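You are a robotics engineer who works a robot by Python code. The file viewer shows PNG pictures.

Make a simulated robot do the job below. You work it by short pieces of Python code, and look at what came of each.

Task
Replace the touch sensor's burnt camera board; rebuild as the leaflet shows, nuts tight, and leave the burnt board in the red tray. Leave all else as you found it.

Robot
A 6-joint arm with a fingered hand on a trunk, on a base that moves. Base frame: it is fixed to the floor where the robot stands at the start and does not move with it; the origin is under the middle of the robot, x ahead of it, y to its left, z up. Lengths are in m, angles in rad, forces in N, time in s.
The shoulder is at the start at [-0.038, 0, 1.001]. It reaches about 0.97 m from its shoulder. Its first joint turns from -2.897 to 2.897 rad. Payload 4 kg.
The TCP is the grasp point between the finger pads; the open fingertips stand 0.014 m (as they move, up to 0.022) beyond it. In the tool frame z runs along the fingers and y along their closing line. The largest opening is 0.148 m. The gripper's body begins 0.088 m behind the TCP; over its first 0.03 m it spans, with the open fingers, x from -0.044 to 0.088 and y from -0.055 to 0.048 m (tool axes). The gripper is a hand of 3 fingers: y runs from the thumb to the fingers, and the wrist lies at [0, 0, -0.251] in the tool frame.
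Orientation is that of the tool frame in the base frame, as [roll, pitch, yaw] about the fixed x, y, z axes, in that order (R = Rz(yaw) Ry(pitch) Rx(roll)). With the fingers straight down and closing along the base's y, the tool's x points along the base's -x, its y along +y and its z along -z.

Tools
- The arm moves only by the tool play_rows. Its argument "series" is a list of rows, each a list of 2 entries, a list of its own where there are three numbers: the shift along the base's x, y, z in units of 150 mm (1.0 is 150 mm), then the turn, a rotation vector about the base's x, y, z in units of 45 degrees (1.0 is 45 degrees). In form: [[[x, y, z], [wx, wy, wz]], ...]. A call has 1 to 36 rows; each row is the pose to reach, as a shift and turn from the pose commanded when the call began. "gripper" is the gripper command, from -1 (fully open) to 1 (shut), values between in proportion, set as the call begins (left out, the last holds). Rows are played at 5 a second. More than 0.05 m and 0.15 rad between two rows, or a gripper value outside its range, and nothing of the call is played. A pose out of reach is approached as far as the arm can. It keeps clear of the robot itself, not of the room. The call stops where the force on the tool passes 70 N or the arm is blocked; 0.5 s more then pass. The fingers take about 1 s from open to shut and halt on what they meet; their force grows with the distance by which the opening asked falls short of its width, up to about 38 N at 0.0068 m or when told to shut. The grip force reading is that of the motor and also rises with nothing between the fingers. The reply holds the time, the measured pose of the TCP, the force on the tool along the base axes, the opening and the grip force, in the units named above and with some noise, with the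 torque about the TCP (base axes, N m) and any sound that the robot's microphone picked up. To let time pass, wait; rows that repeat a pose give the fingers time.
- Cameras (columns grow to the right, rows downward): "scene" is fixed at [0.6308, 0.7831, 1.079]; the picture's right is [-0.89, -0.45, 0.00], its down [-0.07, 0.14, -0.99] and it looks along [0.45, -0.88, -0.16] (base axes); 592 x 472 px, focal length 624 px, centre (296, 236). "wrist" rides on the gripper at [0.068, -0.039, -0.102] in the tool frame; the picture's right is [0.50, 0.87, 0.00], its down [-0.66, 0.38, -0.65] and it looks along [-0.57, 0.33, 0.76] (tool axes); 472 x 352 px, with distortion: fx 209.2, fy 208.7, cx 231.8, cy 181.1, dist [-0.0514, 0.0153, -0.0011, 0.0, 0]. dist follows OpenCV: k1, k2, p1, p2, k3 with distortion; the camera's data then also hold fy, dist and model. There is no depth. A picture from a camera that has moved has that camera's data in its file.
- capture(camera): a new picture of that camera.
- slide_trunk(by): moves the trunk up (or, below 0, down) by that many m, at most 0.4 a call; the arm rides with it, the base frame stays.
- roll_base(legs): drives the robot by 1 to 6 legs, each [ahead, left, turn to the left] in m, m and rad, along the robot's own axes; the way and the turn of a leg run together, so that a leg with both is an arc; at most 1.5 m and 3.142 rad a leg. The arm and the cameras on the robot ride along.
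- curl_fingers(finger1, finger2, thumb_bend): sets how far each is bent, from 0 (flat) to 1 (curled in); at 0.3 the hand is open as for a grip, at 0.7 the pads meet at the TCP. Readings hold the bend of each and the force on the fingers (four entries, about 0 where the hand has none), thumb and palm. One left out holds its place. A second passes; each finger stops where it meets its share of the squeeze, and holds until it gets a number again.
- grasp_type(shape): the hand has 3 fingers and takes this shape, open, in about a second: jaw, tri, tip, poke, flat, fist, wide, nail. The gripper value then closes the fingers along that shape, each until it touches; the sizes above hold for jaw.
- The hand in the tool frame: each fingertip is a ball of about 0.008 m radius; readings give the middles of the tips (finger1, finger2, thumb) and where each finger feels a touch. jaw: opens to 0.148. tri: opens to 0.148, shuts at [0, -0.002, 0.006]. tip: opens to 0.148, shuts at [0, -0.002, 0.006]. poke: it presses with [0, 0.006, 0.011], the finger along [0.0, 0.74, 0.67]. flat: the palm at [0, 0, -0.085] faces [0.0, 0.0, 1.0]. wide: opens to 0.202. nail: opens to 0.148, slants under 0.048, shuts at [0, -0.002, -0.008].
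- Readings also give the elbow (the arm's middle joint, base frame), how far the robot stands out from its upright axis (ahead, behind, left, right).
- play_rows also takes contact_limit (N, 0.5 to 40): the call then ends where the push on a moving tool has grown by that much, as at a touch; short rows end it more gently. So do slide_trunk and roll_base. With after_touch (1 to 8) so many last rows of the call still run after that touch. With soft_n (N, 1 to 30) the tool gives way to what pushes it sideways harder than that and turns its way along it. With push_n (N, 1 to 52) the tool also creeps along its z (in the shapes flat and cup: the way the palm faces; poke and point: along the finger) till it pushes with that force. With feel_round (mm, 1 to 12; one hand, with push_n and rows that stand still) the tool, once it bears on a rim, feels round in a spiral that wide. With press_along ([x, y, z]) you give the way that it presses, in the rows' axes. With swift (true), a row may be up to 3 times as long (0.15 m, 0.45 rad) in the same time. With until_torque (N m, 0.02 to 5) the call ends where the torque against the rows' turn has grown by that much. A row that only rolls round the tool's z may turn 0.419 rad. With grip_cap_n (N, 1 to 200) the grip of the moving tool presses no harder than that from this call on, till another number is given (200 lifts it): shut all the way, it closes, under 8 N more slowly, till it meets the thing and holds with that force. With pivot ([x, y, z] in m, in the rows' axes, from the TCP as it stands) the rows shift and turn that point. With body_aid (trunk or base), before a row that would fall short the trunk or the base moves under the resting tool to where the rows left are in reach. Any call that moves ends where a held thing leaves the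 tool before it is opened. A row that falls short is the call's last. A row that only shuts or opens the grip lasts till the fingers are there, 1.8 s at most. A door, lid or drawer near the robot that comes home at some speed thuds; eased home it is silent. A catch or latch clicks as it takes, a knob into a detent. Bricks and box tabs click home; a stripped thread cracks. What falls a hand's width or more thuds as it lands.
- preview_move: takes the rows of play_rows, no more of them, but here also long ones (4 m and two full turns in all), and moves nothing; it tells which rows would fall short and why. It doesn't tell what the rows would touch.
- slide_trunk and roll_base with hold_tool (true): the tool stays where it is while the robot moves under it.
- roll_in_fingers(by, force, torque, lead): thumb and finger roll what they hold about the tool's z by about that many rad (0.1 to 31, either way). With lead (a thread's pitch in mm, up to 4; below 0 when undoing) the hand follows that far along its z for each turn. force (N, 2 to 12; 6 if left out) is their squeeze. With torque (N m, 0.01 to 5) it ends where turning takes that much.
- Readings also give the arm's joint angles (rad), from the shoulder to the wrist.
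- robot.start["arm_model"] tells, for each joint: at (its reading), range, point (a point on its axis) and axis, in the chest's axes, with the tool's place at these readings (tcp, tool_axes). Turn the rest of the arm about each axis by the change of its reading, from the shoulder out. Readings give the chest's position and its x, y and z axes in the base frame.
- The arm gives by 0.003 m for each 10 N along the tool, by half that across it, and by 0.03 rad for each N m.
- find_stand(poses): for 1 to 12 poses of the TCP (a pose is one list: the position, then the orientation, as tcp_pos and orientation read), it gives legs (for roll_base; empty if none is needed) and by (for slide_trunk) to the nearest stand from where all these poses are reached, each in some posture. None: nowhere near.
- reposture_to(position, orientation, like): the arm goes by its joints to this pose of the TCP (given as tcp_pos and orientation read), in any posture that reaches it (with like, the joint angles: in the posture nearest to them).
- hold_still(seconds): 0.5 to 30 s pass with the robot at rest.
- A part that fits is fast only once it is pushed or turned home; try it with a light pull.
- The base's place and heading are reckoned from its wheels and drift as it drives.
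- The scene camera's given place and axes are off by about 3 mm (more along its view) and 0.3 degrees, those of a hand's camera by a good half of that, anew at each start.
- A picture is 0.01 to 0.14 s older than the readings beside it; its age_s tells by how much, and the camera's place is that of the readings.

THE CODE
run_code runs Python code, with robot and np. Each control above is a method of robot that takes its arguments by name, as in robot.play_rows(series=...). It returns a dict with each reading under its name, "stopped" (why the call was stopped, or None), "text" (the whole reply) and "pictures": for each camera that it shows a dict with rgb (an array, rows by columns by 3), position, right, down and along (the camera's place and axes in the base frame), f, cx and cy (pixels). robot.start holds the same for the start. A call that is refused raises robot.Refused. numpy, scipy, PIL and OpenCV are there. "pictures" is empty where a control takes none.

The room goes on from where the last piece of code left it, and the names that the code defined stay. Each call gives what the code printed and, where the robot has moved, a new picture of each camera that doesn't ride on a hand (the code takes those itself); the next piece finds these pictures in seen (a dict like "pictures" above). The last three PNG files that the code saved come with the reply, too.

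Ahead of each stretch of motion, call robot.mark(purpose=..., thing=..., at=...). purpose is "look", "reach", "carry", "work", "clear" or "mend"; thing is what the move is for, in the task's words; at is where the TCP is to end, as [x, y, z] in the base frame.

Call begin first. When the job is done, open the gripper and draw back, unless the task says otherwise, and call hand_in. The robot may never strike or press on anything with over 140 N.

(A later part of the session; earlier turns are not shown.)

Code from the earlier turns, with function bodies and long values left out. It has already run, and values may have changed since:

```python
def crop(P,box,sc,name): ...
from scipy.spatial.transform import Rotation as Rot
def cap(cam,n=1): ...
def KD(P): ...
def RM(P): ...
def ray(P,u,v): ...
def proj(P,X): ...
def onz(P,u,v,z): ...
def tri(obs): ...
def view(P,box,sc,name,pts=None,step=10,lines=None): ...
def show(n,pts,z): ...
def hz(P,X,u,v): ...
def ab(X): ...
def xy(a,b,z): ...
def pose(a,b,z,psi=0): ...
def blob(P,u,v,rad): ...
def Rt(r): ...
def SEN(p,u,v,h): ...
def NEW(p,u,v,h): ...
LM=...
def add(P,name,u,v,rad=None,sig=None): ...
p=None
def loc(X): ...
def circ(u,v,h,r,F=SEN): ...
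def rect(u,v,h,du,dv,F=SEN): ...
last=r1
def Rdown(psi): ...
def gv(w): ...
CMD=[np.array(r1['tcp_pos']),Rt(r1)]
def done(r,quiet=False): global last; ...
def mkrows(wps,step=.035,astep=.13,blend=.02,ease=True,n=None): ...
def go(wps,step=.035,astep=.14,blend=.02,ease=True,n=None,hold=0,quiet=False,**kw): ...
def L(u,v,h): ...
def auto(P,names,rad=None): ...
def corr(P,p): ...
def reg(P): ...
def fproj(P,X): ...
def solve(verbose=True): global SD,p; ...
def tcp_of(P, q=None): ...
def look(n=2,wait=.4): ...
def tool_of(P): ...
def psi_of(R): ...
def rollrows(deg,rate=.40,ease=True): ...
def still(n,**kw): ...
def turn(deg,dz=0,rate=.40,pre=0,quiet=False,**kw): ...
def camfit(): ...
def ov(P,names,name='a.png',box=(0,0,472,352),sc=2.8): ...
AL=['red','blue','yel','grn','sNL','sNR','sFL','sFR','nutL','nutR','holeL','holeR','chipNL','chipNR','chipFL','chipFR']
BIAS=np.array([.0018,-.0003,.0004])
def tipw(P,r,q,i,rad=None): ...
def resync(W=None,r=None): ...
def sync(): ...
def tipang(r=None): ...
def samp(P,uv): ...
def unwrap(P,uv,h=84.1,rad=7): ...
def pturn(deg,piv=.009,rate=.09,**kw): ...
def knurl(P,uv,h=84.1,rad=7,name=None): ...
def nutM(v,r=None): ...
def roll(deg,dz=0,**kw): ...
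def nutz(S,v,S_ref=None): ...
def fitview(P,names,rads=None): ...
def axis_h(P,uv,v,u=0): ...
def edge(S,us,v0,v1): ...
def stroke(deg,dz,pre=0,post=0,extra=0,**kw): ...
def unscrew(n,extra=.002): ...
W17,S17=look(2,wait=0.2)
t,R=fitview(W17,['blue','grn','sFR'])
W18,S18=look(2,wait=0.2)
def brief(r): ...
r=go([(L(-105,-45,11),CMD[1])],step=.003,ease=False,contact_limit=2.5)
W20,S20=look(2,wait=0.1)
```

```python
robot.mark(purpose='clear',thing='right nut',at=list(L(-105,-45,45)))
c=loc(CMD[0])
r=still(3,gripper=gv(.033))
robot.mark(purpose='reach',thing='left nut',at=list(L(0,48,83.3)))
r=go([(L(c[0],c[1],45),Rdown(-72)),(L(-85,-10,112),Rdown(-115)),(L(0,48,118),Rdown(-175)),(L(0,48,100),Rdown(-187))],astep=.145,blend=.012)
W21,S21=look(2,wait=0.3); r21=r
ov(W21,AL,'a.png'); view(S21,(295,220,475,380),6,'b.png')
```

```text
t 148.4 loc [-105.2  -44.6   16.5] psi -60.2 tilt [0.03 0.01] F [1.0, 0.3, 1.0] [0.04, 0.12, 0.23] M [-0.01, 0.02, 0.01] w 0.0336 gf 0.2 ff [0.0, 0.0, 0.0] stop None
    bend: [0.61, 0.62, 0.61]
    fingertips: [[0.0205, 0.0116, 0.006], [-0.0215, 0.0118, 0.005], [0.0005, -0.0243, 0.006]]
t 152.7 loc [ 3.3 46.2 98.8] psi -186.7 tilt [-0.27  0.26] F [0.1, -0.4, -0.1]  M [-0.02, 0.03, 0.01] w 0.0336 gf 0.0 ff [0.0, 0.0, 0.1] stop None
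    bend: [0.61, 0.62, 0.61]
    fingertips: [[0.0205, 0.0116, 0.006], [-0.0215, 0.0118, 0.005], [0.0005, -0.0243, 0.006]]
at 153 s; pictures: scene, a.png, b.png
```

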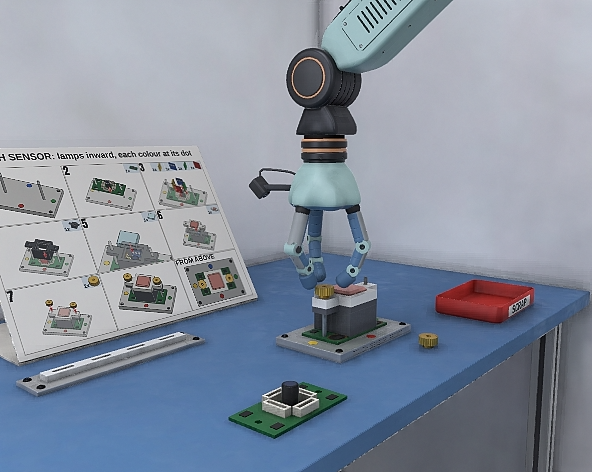

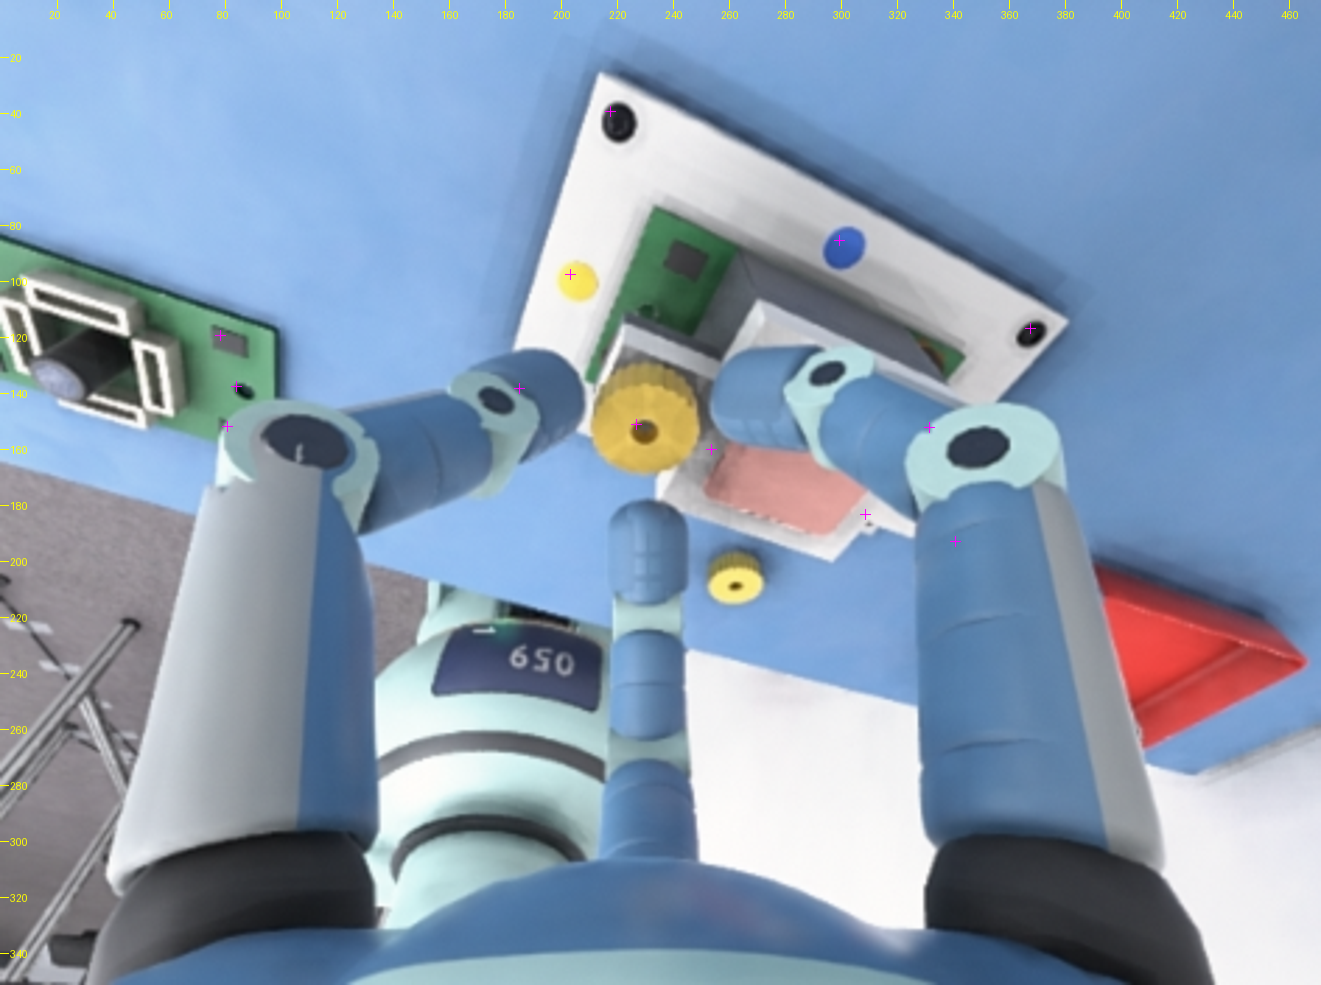

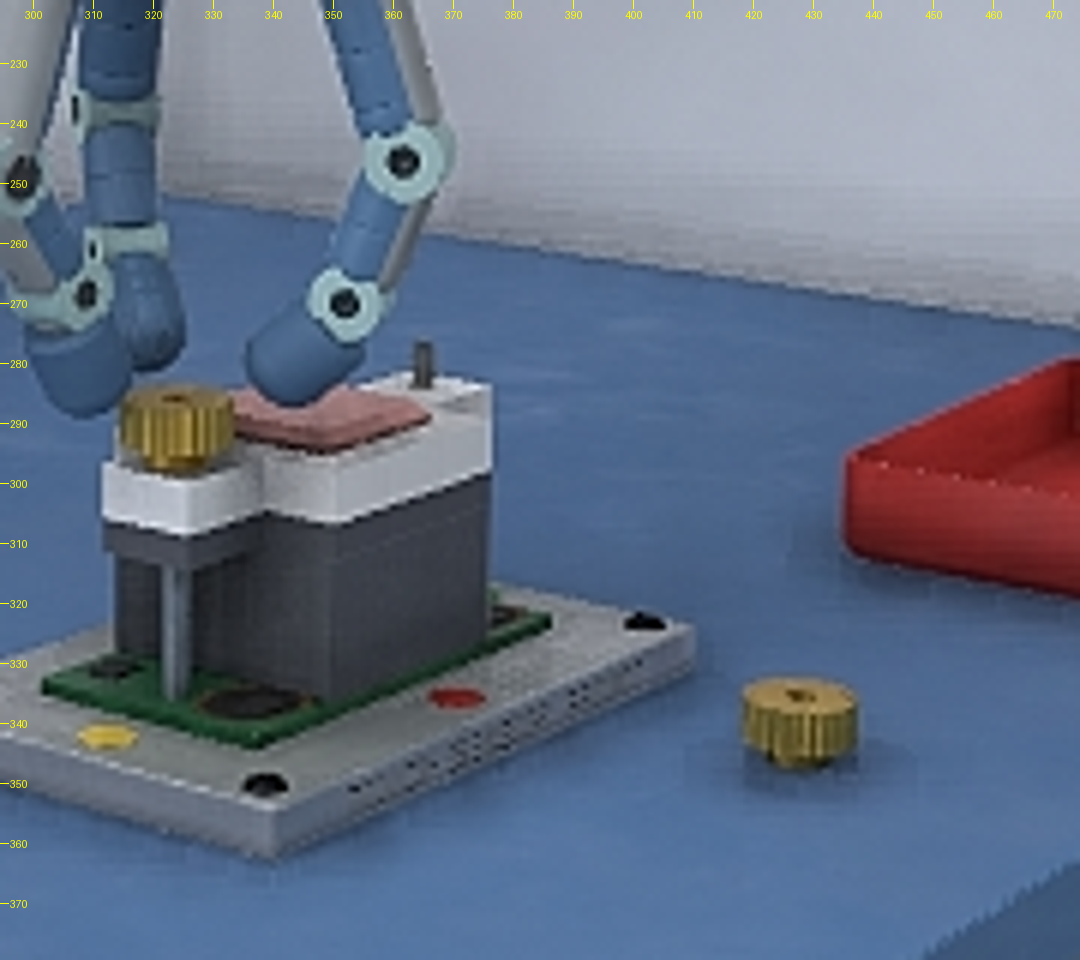

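```python
for n,u,v,rad in [('blue',301.2,88,10),('yel',205.8,99.8,9.5),('sFL',220.6,43,9.5),('sFR',368,118.5,7),('nutL',229.5,153,6.5),('holeR',86.8,139,4.5),('chipFR',81.7,121.3,8.5)]: add(W21,n,u,v,rad)
add(W21,'lens',20,134.5,sig=.7); add(W21,'nFR',99,118,sig=.7)
solve(); t,R=tool_of(W21); print(loc(t),psi_of(R),loc(tcp_of(W21)[0]))
print('parked nut',tri([(corr(S21,p),427.8,335.3),(corr(W21,p),262.2,208.8)])[0], loc(tri([(corr(S21,p),427.8,335.3),(corr(W21,p),262.2,208.8)])[0]))
print(knurl(W21,(229.5,153)))
```

```text
wx=-0.29±0.33 wy=1.27±0.67 wz=1.84±0.72 wa=0.12±0.09 wb=-0.20±0.10 wc=0.04±0.11 sx=12.48±2.20 sy=-0.15±1.69 sz=-2.81±1.56 sa=-0.10±0.08 sb=-0.30±0.12 sc=-0.15±0.15 X=963.10±0.26 Y=-1.54±0.32 Z=800.90±0.89 T=-13.93±0.15 BX=925.59±0.68 BY=239.77±0.50 BT=-13.05±0.18 pu=54.92±0.13 pv=84.93±0.13 ph=11.98±0.14 su=46.06±0.08 sv=76.05±0.10 sh=12.73±0.23 du=42.92±0.09 dv=71.96±0.10 bu=30.76±0.22 bv=58.77±0.25 bh=3.40±0.23 st=48.05±0.08 nh=84.23±0.26 cu=30.75±0.26 cv=30.94±0.16 ch=69.72±0.47 hh=56.05±0.50 chu=21.03±0.11 chv=43.94±0.16 lh=27.72±0.37 rho=2.58±0.53 tb=7.68±0.74
views [[0.6, 0.8, 0.6], [-0.3, -0.7, 0.1], [0.3, -1.0, -0.6], [-0.3, 1.1, -0.7], [-0.5, -1.4, 0.6], [0.5, 0.3, 0.1], [-0.9, -0.4, -0.8], [-0.0, 0.0, 0.0], [-0.0, 0.0, 0.0], [1.7, 2.0, 0.6]]
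rms 0.9077615401006828 [(24, 'cNL', array([-0.3,  1.8])), (30, 'grn', array([ 0.9, -0.9])), (57, 'holeR', array([0.4, 0.6])), (69, 'sNL', array([-0., -1.])), (76, 'blue', array([ 0.5, -0.9])), (100, 'nFR', array([-1.6, -0. ]))]
[ 1.2121 47.3325 98.7269] -186.6889126376002 [-0.0229 44.9845 98.2115]
parked nut [ 0.8499 -0.0181  0.8159] [-105.9102  -43.3335   14.9499]
(0.1, np.float64(0.009))
at 153 s; pictures: none, as the robot has not moved
```

```python
def go(wps,step=.035,astep=.14,blend=.02,ease=True,n=None,hold=0,quiet=False,pre=0,**kw):
    rows=mkrows(wps,step,astep,blend,ease,n); rows=[[[0,0,0],[0,0,0]]]*pre+rows+[rows[-1]]*hold
    r=robot.play_rows(series=rows,**kw); done(r,quiet)
    if r['stopped'] and 'on the row' in r['stopped'] and len(wps)==1:
        d=np.array(wps[0][0])-CMD[0]; f=np.clip((np.array(r['tcp_pos'])+BIAS-CMD[0])@d/(d@d),0,1)
        CMD[0]=CMD[0]+f*d; CMD[1]=Rot.from_rotvec(f*Rot.from_matrix(wps[0][1]@CMD[1].T).as_rotvec()).as_matrix()@CMD[1]
    elif r['stopped'] or any(k in kw for k in ('push_n','soft_n')): sync()
    else: CMD[0]=np.array(wps[-1][0],float); CMD[1]=wps[-1][1]
    return r
CMD[0]=t+np.array([0,0,.0004]); 
r=go([(L(0,48,83.3),Rdown(-187))],step=.008,quiet=True)
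robot.mark(purpose='work',thing='left nut',at=list(L(0,48,83.3)))
r=still(7,gripper=1,grip_cap_n=14); print(tipang(),nutM(48))
Rn=Rdown(-187+28)
r=go([(L(0,48,83.0)+Rn@[0,.002,0],Rn)],astep=.125,ease=False); print(tipang(),nutM(48))
W22,S22=look(1,wait=0); r22=r
view(W22,(150,80,330,220),6,'a.png')
uv=fproj(corr(W22,p),LM['nutL'](p)); print(uv,knurl(W22,uv,name='b.png'))
```

```text
t 155.6 loc [-1.3 48.7 83. ] psi -186.5 tilt [-0.15  0.09] F [-0.3, -0.5, 0.5] [-0.18, 0.14, 0.1] M [0.0, -0.02, 0.02] w 0.0215 gf 9.1 ff [6.5, 6.7, 5.7] stop None
    bend: [0.65, 0.68, 0.65]
    fingertips: [[0.0158, 0.009, 0.0039], [-0.0126, 0.0061, 0.0036], [-0.0001, -0.0152, 0.0036]]
    touch: [[0.0114, 0.0073, 0.0033], [-0.0087, 0.0051, 0.0037], [0.0007, -0.0134, 0.0044]]
(array([-0.,  4., -0.]), array([18.2, 14. , 15.2])) (0.021, array([-0.1,  0.6, -0.5]), array([1.3, 0.5, 3. ]))
t 156.9 loc [ 0.7 46.3 82.4] psi -158.8 tilt [-0.5   0.26] F [-2.3, 3.4, 0.4]  M [0.05, 0.05, -0.18] w 0.02 gf 14.3 ff [10.1, 12.0, 10.0] stop None
    bend: [0.67, 0.69, 0.65]
    fingertips: [[0.0123, 0.0115, 0.0035], [-0.0119, 0.0012, 0.0037], [-0.0001, -0.0152, 0.0036]]
    touch: [[0.0103, 0.0086, 0.0034], [-0.0109, 0.0013, 0.0045], [0.0003, -0.0116, 0.0039]]
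(array([13., 24., -0.]), array([16.8, 12. , 15.2])) (-0.183, array([-1.9, -3.7, -0.4]), array([ 0. , -1.8,  2.4]))
[232.3543 166.2213] (14.7, np.float64(0.014))
at 157 s; pictures: scene, a.png, b.png
```

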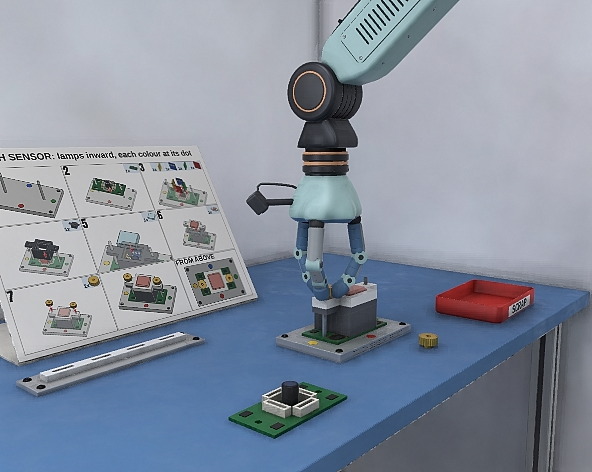

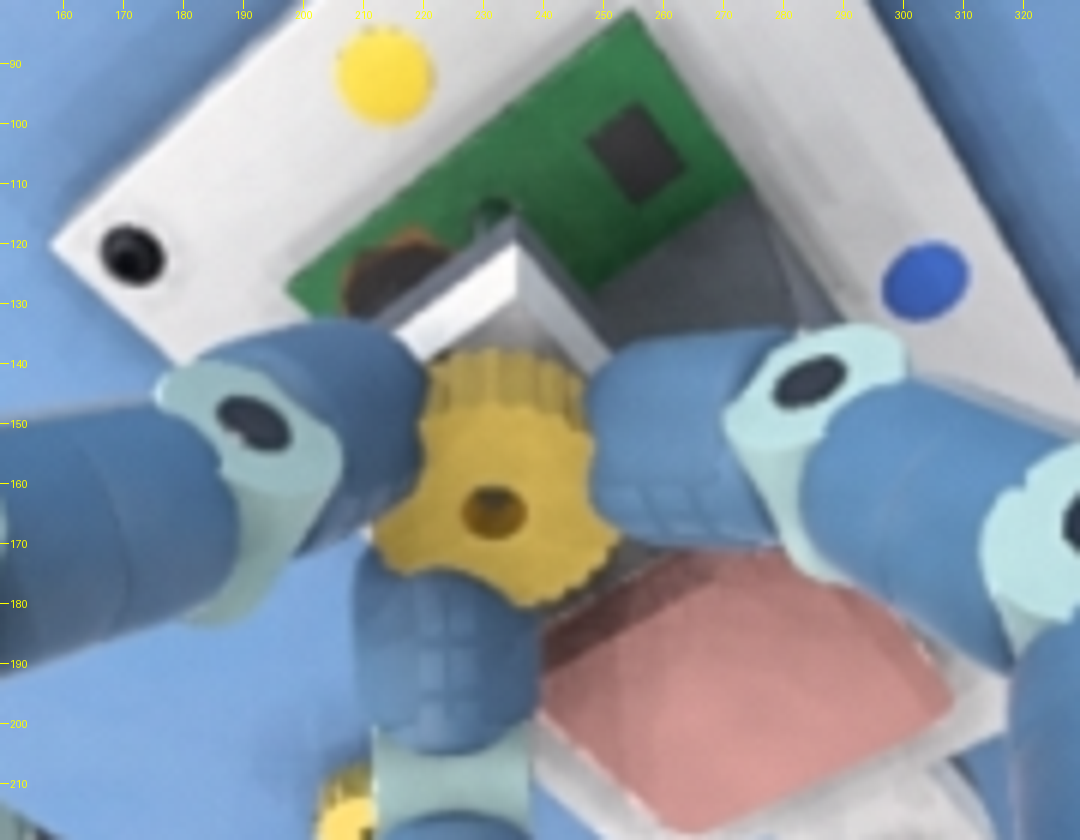

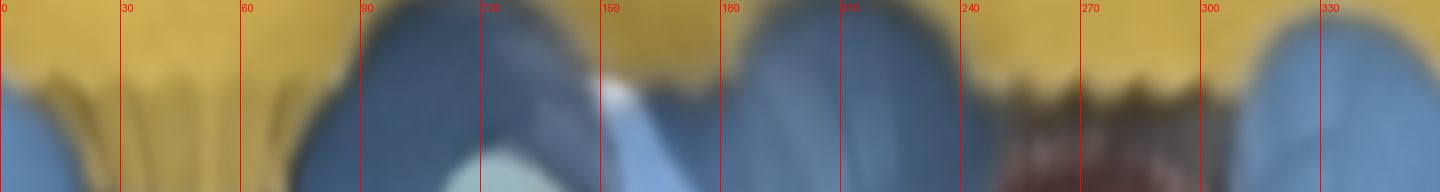

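```python
def rowsto(poses):
    return [[list((np.array(P)-CMD[0])/.15),list(Rot.from_matrix(R@CMD[1].T).as_rotvec()/(np.pi/4))] for P,R in poses]
def play(poses,quiet=False,**kw):
    r=robot.play_rows(series=rowsto(poses),**kw); done(r,quiet)
    if r['stopped']: sync()
    else: CMD[0]=np.array(poses[-1][0]); CMD[1]=poses[-1][1]
    return r
def at(v,psi,dx,dy,h=83): R=Rdown(psi); return (L(0,v,h)+R@[dx/1000,dy/1000,0],R)
ps=[at(48,-170,0,2.5),at(48,-182,0,3),at(48,-190,0,4),at(48,-190,0,4),at(48,-190,0,4),at(48,-168,-1,4),at(48,-146,-2,4),at(48,-146,-2,4)]
r=play(ps,swift=True,grip_cap_n=18); print(tipang(),nutM(48))
W23,S23=look(1,wait=0); r23=r
view(W23,(150,80,330,220),6,'a.png')
uv=fproj(corr(W23,p),LM['nutL'](p)); print(uv,knurl(W23,uv,name='b.png'))
```

```text
t 159.0 loc [-1.  45.5 82.3] psi -146.0 tilt [-0.27  0.24] F [-1.7, 7.6, 0.3]  M [0.07, -0.03, -0.26] w 0.02 gf 18.0 ff [15.8, 16.9, 18.4] stop None
    bend: [0.67, 0.7, 0.65]
    fingertips: [[0.0111, 0.0113, 0.0027], [-0.0122, -0.0004, 0.0029], [-0.0001, -0.0152, 0.0036]]
    touch: [[0.009, 0.0091, 0.0037], [-0.0098, -0.0003, 0.0026], [-0.0004, -0.0134, 0.004]]
(array([  16., -328.,   -0.]), array([15.8, 12.2, 15.2])) (-0.275, array([ 1. , -7.7, -0.3]), array([ 2.2, -1.5,  2.3]))
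[232.9592 163.644 ] (0.3, np.float64(0.016))
at 159 s; pictures: scene, a.png, b.png
```

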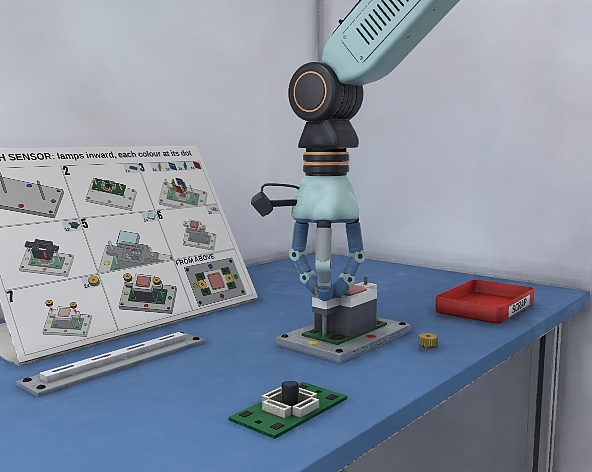

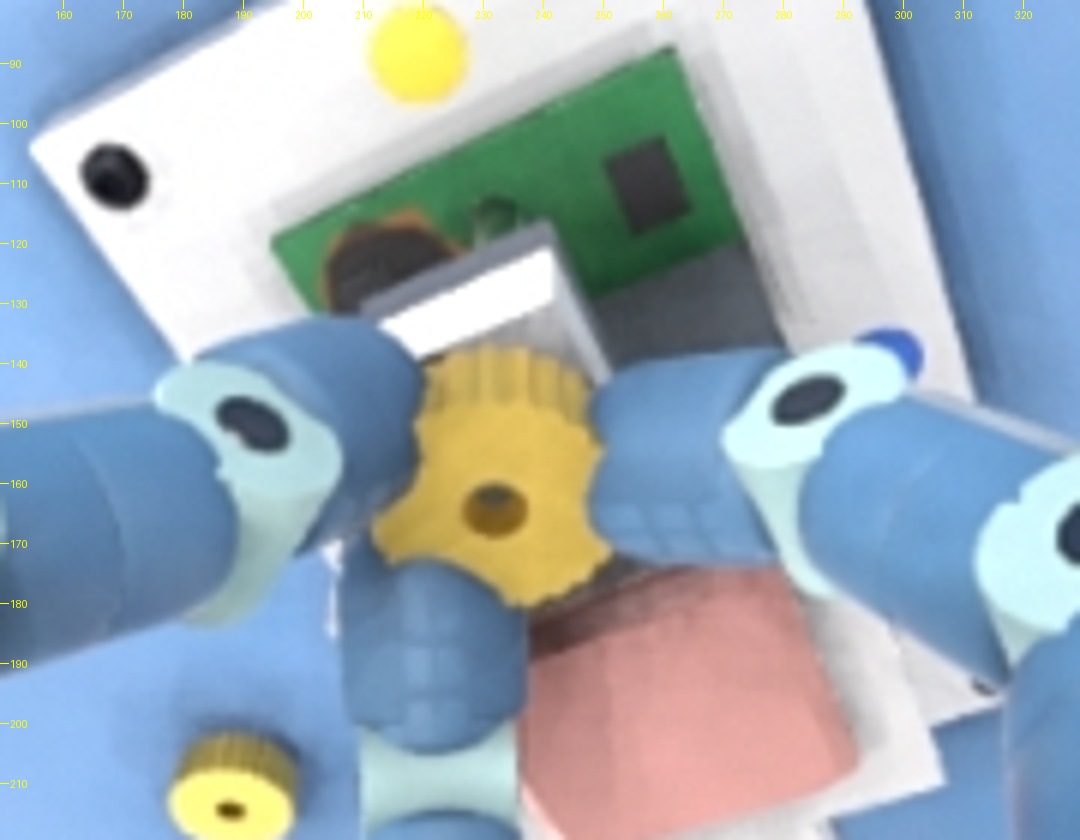

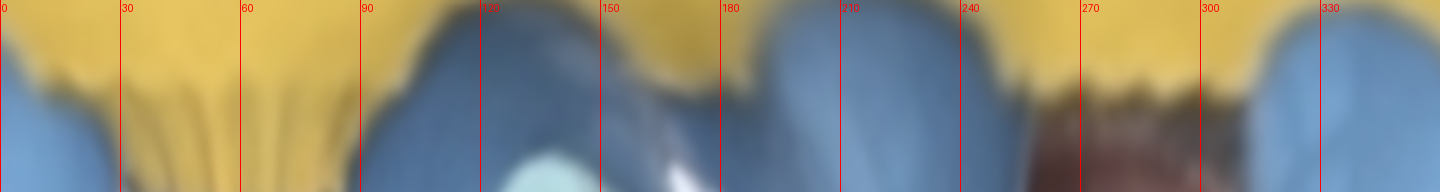

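```python
ps=[at(48,-160,-1,5),at(48,-175,0,6),at(48,-185,0,7),at(48,-185,0,7),at(48,-185,0,7),at(48,-165,-1,7),at(48,-145,-2,7),at(48,-145,-2,7)]
r=play(ps,swift=True,grip_cap_n=26); print(tipang(),nutM(48))
W24,S24=look(1,wait=0); r24=r
view(W24,(150,80,330,220),6,'a.png')
uv=fproj(corr(W24,p),LM['nutL'](p)); print(uv,knurl(W24,uv,name='b.png'))
```

```text
t 160.9 loc [-5.9 40.6 79.8] psi -144.5 tilt [-0.5   0.33] F [-14.7, 7.9, -1.3]  M [0.14, 0.02, 0.15] w 0.0179 gf 25.7 ff [14.3, 18.2, 29.2] stop None
    bend: [0.73, 0.74, 0.65]
    fingertips: [[-0.0002, 0.0116, -0.0012], [-0.0049, -0.0067, -0.0016], [0.0001, -0.0132, 0.0036]]
    touch: [[0.0014, 0.0089, 0.0032], [-0.0028, -0.0065, 0.0036], [0.0017, -0.0117, 0.0048]]
(array([  61., -276.,    0.]), array([11.6,  8.3, 13.2])) (0.007, array([-10.8, -12.7,   1.5]), array([ 9. , -2.6, -0.2]))
[232.5554 159.3269] (4.1, np.float64(0.01))
at 161 s; pictures: scene, a.png, b.png
```

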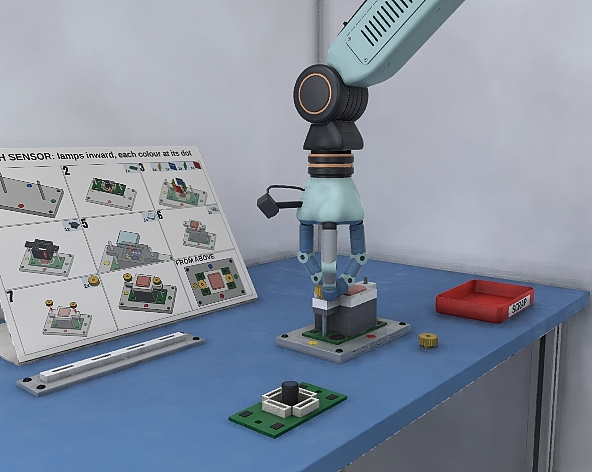

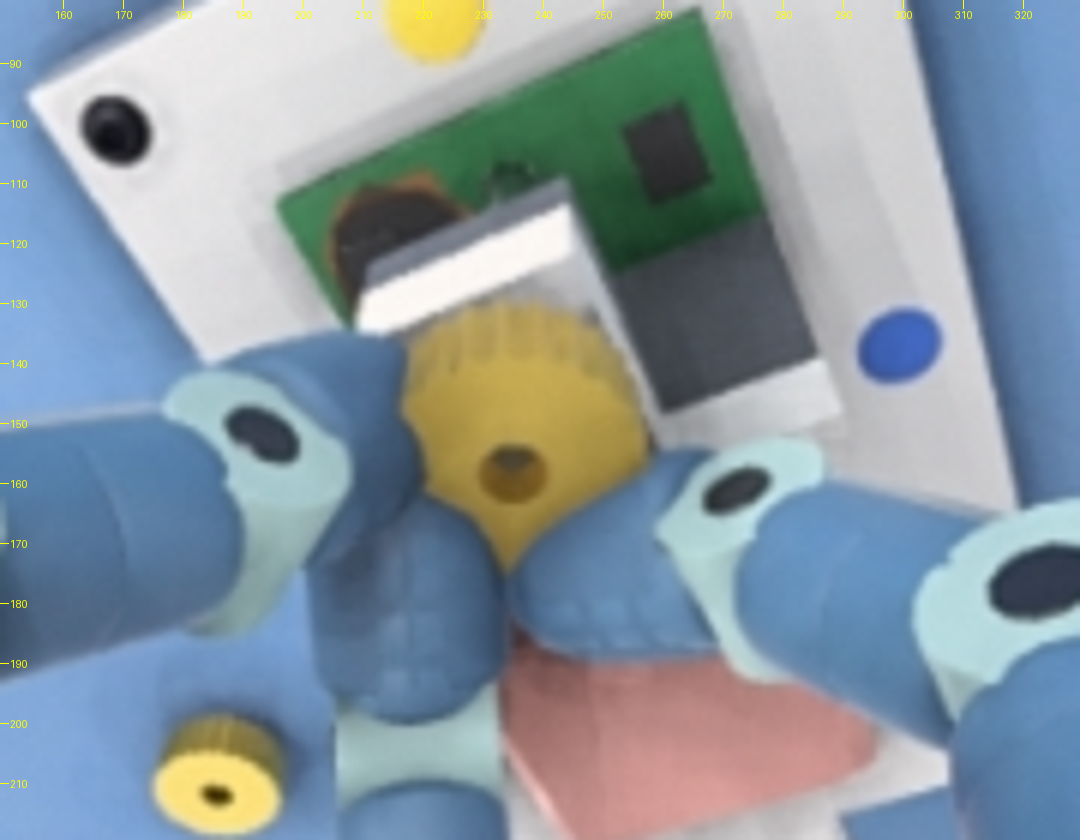

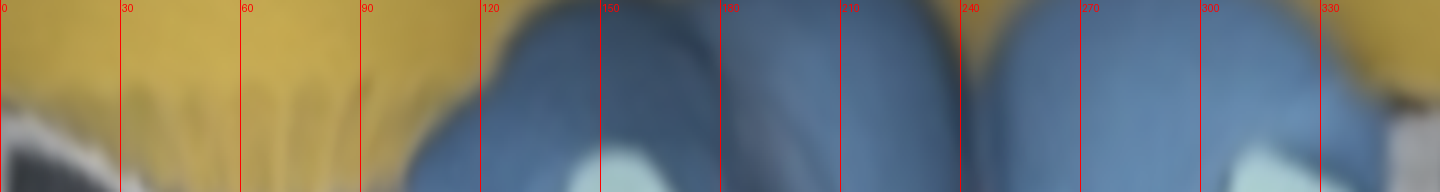

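```python
robot.mark(purpose='mend',thing='left nut',at=list(L(0,48,84)))
CMD[0],CMD[1]=at(48,-145,-2,7)
ps=[at(48,-145,-3,4,85),at(48,-145,-2,2,87),at(48,-145,-1,0,88),at(48,-148,0,0,88),at(48,-156,0,0,88),at(48,-164,0,0,87),at(48,-172,0,0,86),at(48,-180,0,0,85),at(48,-187,0,0,84)]
r=play(ps,gripper=gv(.033))
W25,S25=look(2,wait=0.3); r25=r
t,R=fitview(W25,['blue','yel','sFL','sFR'])
view(W25,(150,80,330,220),6,'a.png')
uv=fproj(corr(W25,p),LM['nutL'](p)); print(uv,knurl(W25,uv,name='b.png'))
```

```text
t 163.1 loc [-1.  48.  83.4] psi -186.8 tilt [-0.34 -0.09] F [0.5, 0.0, 0.9]  M [0.03, 0.01, 0.01] w 0.0324 gf 0.0 ff [0.6, 0.1, 0.1] stop None
    bend: [0.61, 0.61, 0.62]
    fingertips: [[0.0208, 0.0136, 0.0055], [-0.0207, 0.0121, 0.0064], [0.0001, -0.024, 0.006]]
    touch: [[0.0185, 0.0151, 0.0156], -, -]
view [-1.2 47.9 83.4] psi -186.7 d [ 0.2   0.36  0.18  0.01 -0.    0.01] res [ 0.1 -0.  -0.1  0.1 -0.1  0.  -0.  -0.1]
[232.1605 165.4587] (2.6, np.float64(0.014))
at 163 s; pictures: scene, a.png, b.png
```

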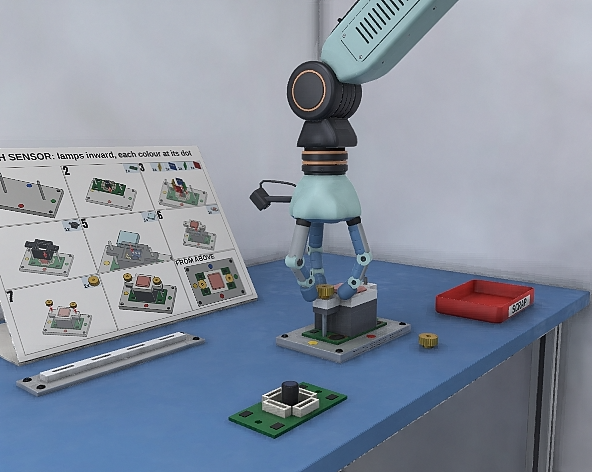

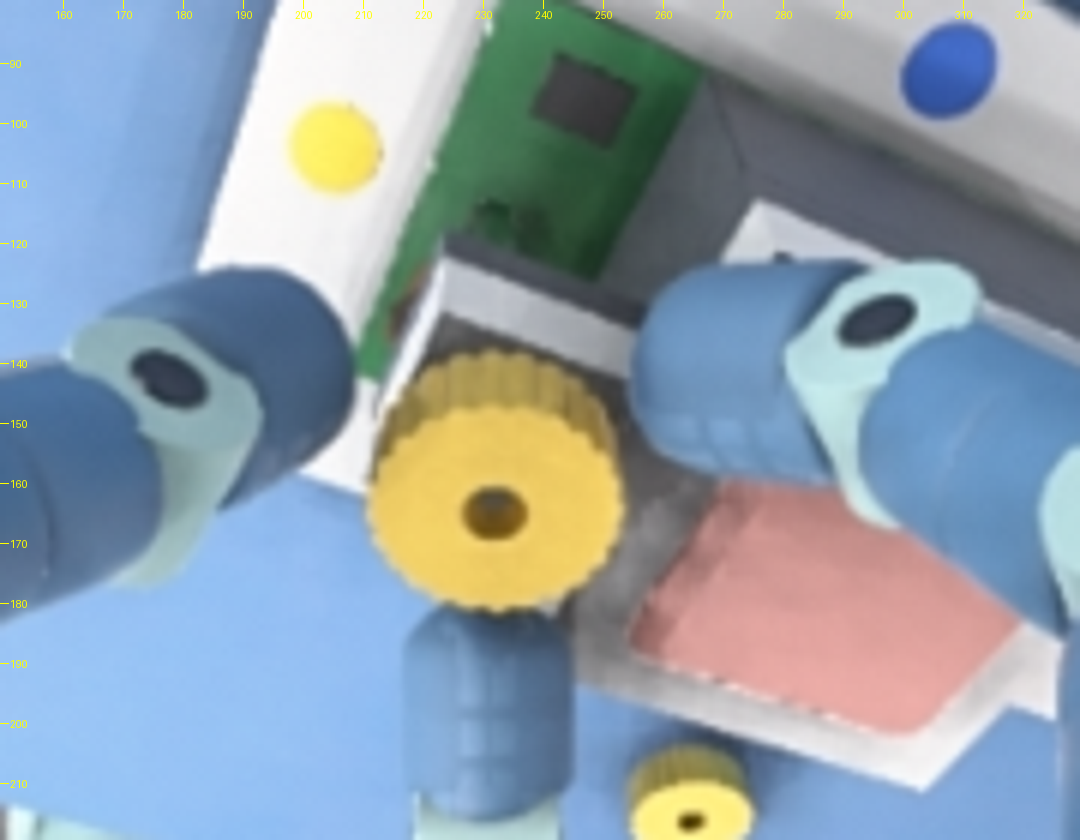

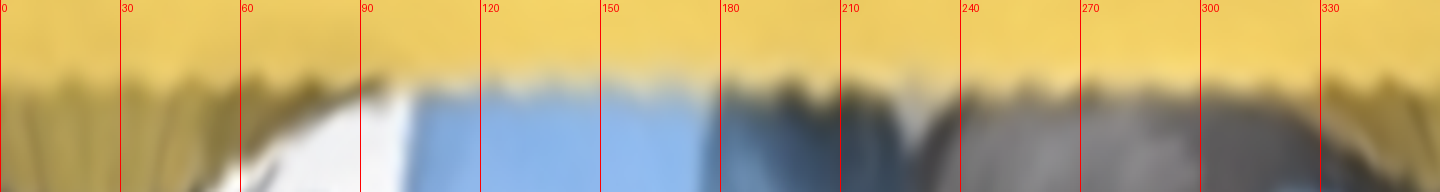

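```python
robot.mark(purpose='work',thing='left nut',at=list(L(0,48,83.3)))
ps=[at(48,-187,1,0,83.5)]*3+[at(48,-187,1.5,1,83.3)]*4+[at(48,-169,1.5,2.5),at(48,-150,1.5,3),at(48,-150,1.5,3)]
r=play(ps,swift=True,gripper=1,grip_cap_n=17); print(tipang(),nutM(48))
W26,S26=look(1,wait=0); r26=r
view(W26,(150,80,330,220),6,'a.png')
uv=fproj(corr(W26,p),LM['nutL'](p)); print(uv,knurl(W26,uv,name='b.png'))
```

```text
t 165.5 loc [ 1.6 46.9 82.8] psi -150.3 tilt [-0.34 -0.06] F [-3.0, 2.2, -0.2]  M [0.02, 0.01, -0.15] w 0.0181 gf 17.2 ff [15.0, 15.8, 15.2] stop None
    bend: [0.68, 0.68, 0.65]
    fingertips: [[0.0097, 0.0119, 0.0048], [-0.0152, 0.0012, 0.0041], [-0.0001, -0.0152, 0.0052]]
    touch: [[0.0074, 0.0089, 0.0039], [-0.0118, 0.0012, 0.004], [0.0007, -0.0121, 0.0052]]
(array([21., 25., -0.]), array([15.4, 15.2, 15.2])) (-0.152, array([-2.3, -2.9,  0.2]), array([-0.8, -1.7,  2.8]))
[231.1472 166.8773] (2.4, np.float64(0.017))
at 166 s; pictures: scene, a.png, b.png
```

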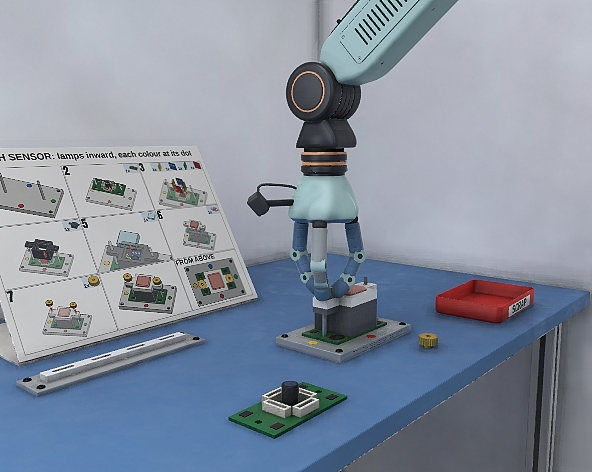

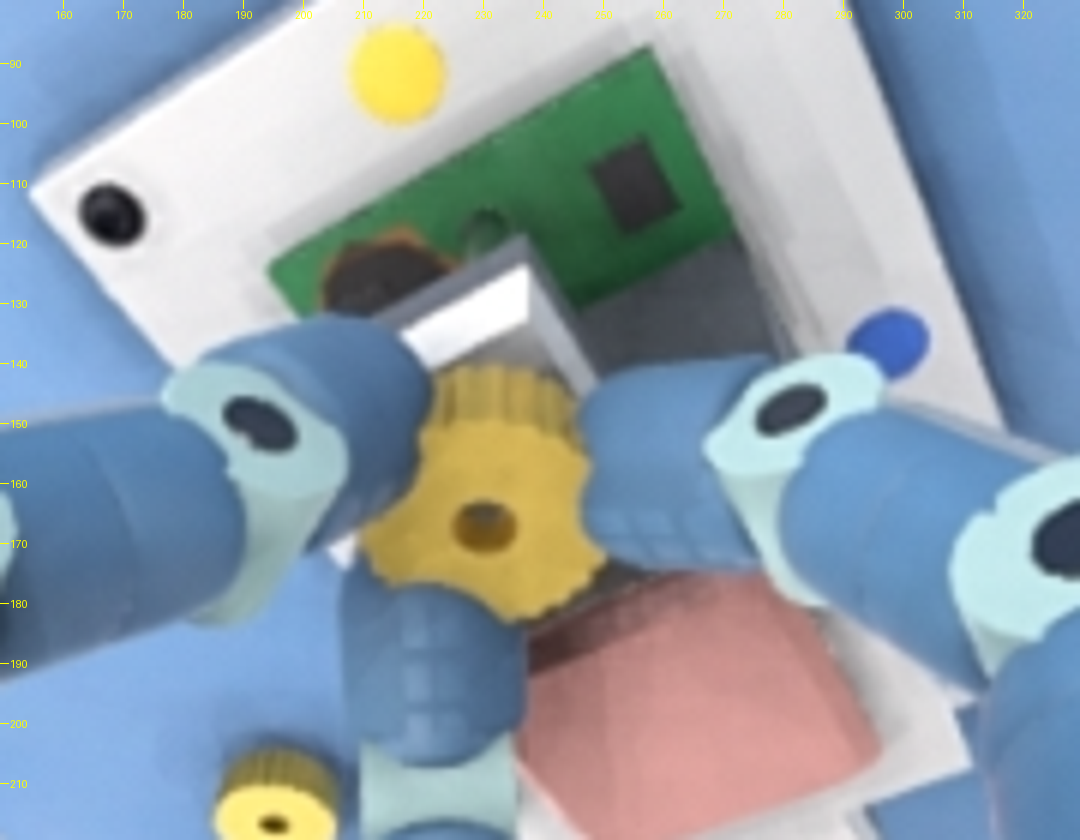

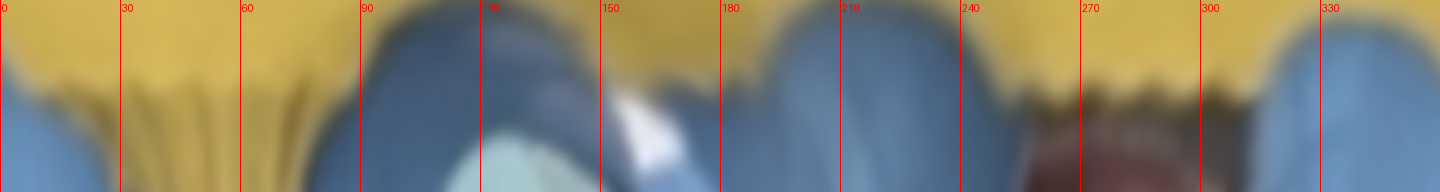

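```python
ps=[at(48,-150,0,5,82.7),at(48,-137,-2.5,6,82.7),at(48,-120,-4,6,82.7)]
r=play(ps,swift=True); print(tipang(),nutM(48))
W27,S27=look(1,wait=0); r27=r
view(W27,(150,80,330,220),6,'a.png')
uv=fproj(corr(W27,p),LM['nutL'](p)); print(uv,knurl(W27,uv,name='b.png'))
```

```text
t 166.6 loc [ 0.4 38.2 84. ] psi -120.0 tilt [-0.59  0.18] F [-5.6, 0.7, 0.7]  M [0.04, 0.0, 0.08] w 0.0174 gf 17.5 ff [18.9, 6.8, 23.5] stop None
    bend: [0.64, 0.73, 0.65]
    fingertips: [[0.0228, -0.0026, 0.005], [0.0034, 0.0129, 0.0001], [-0.0002, -0.0161, 0.005]]
    touch: [[0.0191, -0.0028, 0.0054], [0.0024, 0.0077, 0.0003], [0.0015, -0.0147, 0.0052]]
(array([-37., -75.,  -1.]), array([22.9, 13.3, 16.1])) (0.025, array([-3.4, -4.5, -0.6]), array([ 8.3, -5.2,  4. ]))
[231.1517 156.3865] (13.1, np.float64(0.017))
at 167 s; pictures: scene, a.png, b.png
```

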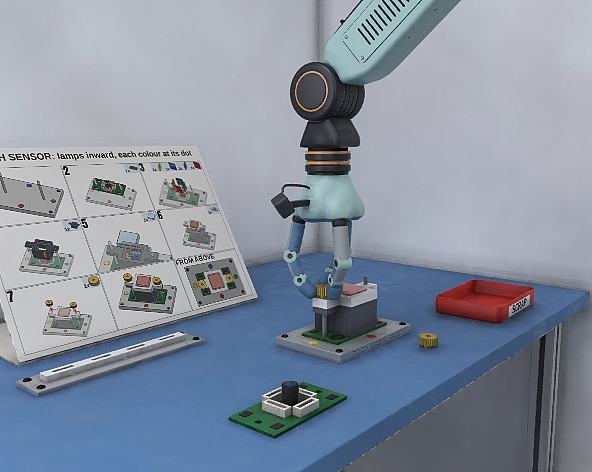

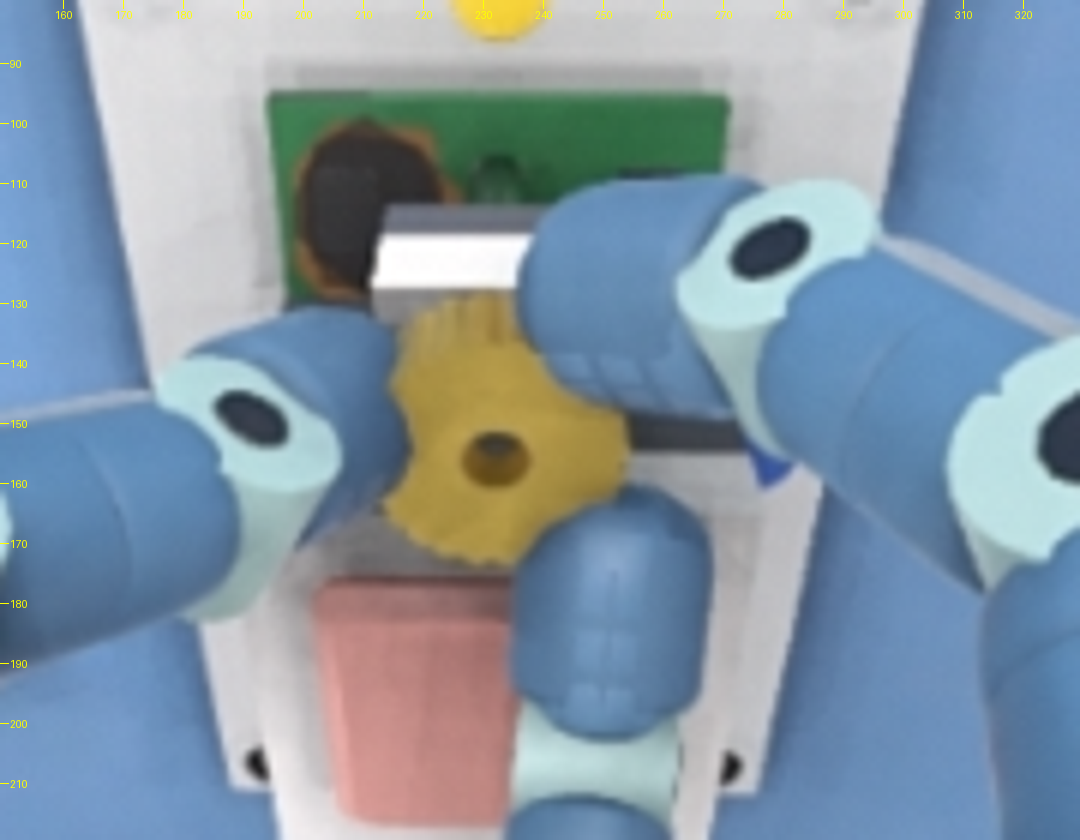

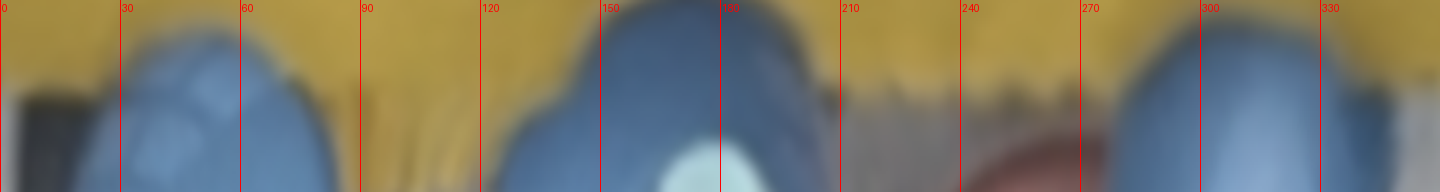

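```python
CMD[0],CMD[1]=at(48,-120,-4,6,82.7)
ps=[at(48,-120,-4,5,84),at(48,-120,-3,3,85),at(48,-120,-1,1,86),at(48,-122,0,0,86)]
r=play(ps,gripper=gv(.032),quiet=True)
r=stroke(-132,0)
W28,S28=look(2,wait=0.2); r28=r
t,R=fitview(W28,['blue','yel','sFL']); uv=fproj(corr(W28,p),LM['nutL'](p)); print(knurl(W28,uv))
view(W28,(150,80,330,220),6,'a.png')
```

```text
t 169.8 loc [ 0.2 47.2 86.3] psi -254 F [0.1, -0.9, 0.2] Mz 0.0 w 0.031 gf 0.0 tipz [0.0063, 0.0061, 0.0059] (array([-2.,  2., -0.]), array([23.4, 24. , 24.7])) None []
view [-0.7 48.5 85.2] psi -253.8 d [-0.21 -0.26 -1.28 -0.02 -0.    0.01] res [-0.  -0.1 -0.5 -1.4  0.6  0.9]
(2.2, np.float64(0.013))
at 170 s; pictures: scene, a.png
```

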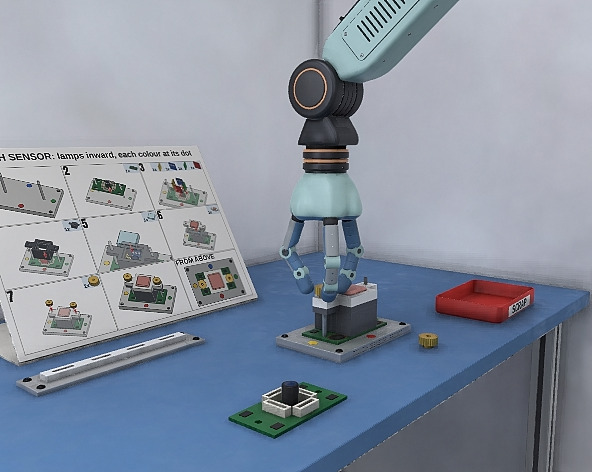

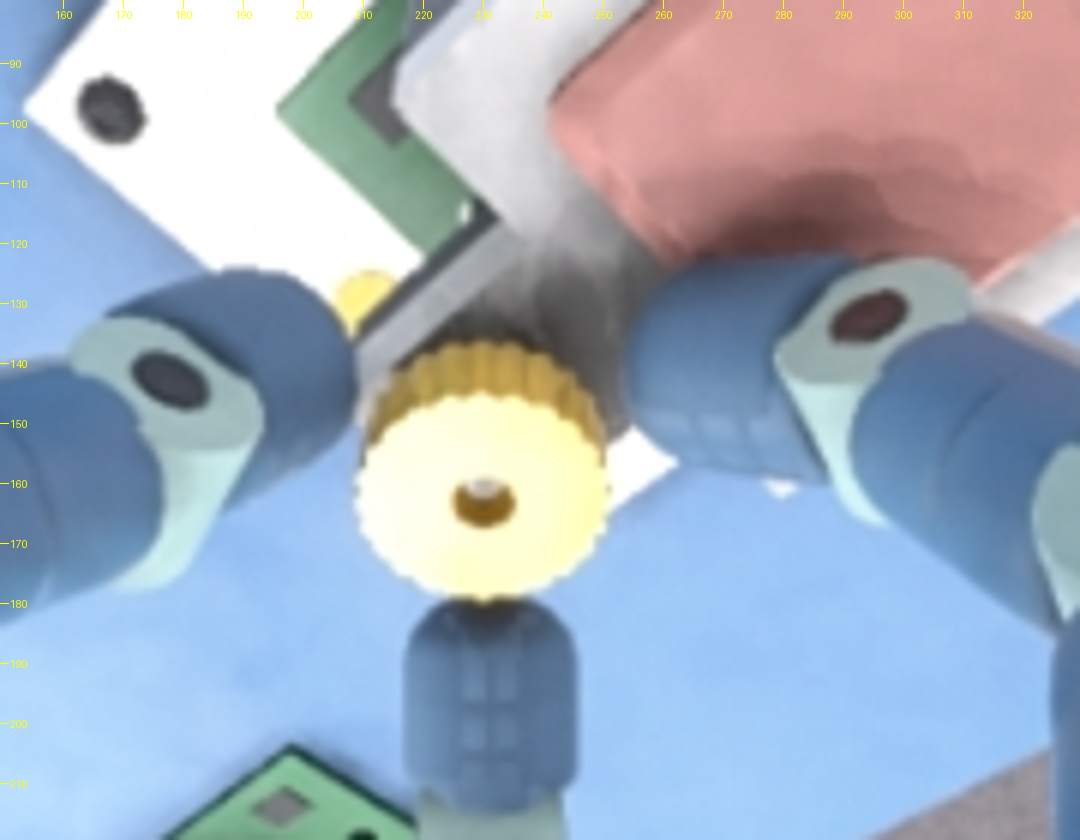

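```python
ps=[at(48,-252,0,0,85)]*6+[at(48,-252+7.5*i,0,0,85) for i in (1,2,3)]
r=play(ps,gripper=1,grip_cap_n=8); print(tipang(),nutM(48))
W29,S29=look(1,wait=0); r29=r
uv=fproj(corr(W29,p),LM['nutL'](p)); print(uv,knurl(W29,uv,name='b.png'))
```

```text
t 172.0 loc [ 0.5 48.2 85.9] psi -229.2 tilt [0.21 0.04] F [1.1, -2.0, 0.9]  M [-0.04, 0.04, 0.0] w 0.0193 gf 8.3 ff [8.7, 6.4, 7.9] stop None
    bend: [0.65, 0.65, 0.64]
    fingertips: [[0.0159, 0.009, 0.0055], [-0.0145, 0.0078, 0.006], [0.0002, -0.018, 0.0056]]
    touch: [[0.0117, 0.0055, 0.0063], [-0.0095, 0.0067, 0.0062], [0.001, -0.0124, 0.0059]]
(array([-0.,  2.,  1.]), array([18.3, 16.5, 18. ])) (-0.001, array([ 2.3, -0.1, -0.9]), array([-0.2,  0.5,  5.9]))
[231.0188 163.8756] (2.1, np.float64(0.011))
at 172 s; pictures: scene, b.png
```

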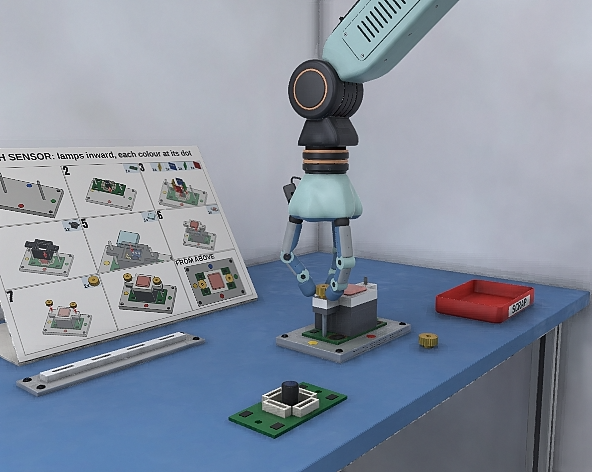

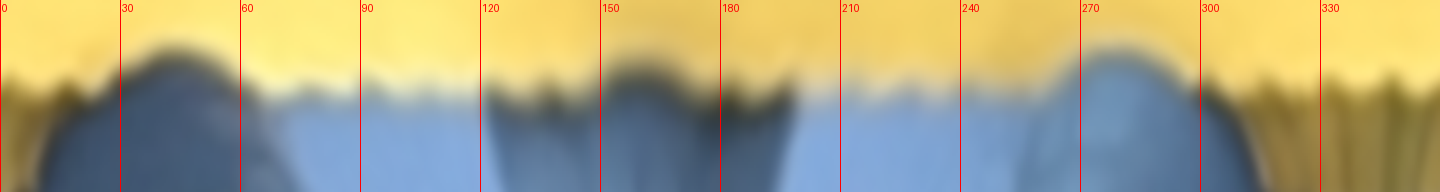

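```python
r=stroke(37.5,0.0001)
W29,S29=look(1,wait=0.2); r29=r
uv=fproj(corr(W29,p),LM['nutL'](p)); print(uv,knurl(W29,uv,name='b.png'))
```

```text
t 172.8 loc [ 0.5 48.4 86.1] psi -192 F [1.5, -2.2, 0.4] Mz -0.04 w 0.0183 gf 7.5 tipz [0.0055, 0.006, 0.0058] (array([-0., -1.,  1.]), array([18.3, 17.5, 17.3])) None []
[233.122  163.7582] (9.3, np.float64(0.01))
at 173 s; pictures: scene, b.png
```

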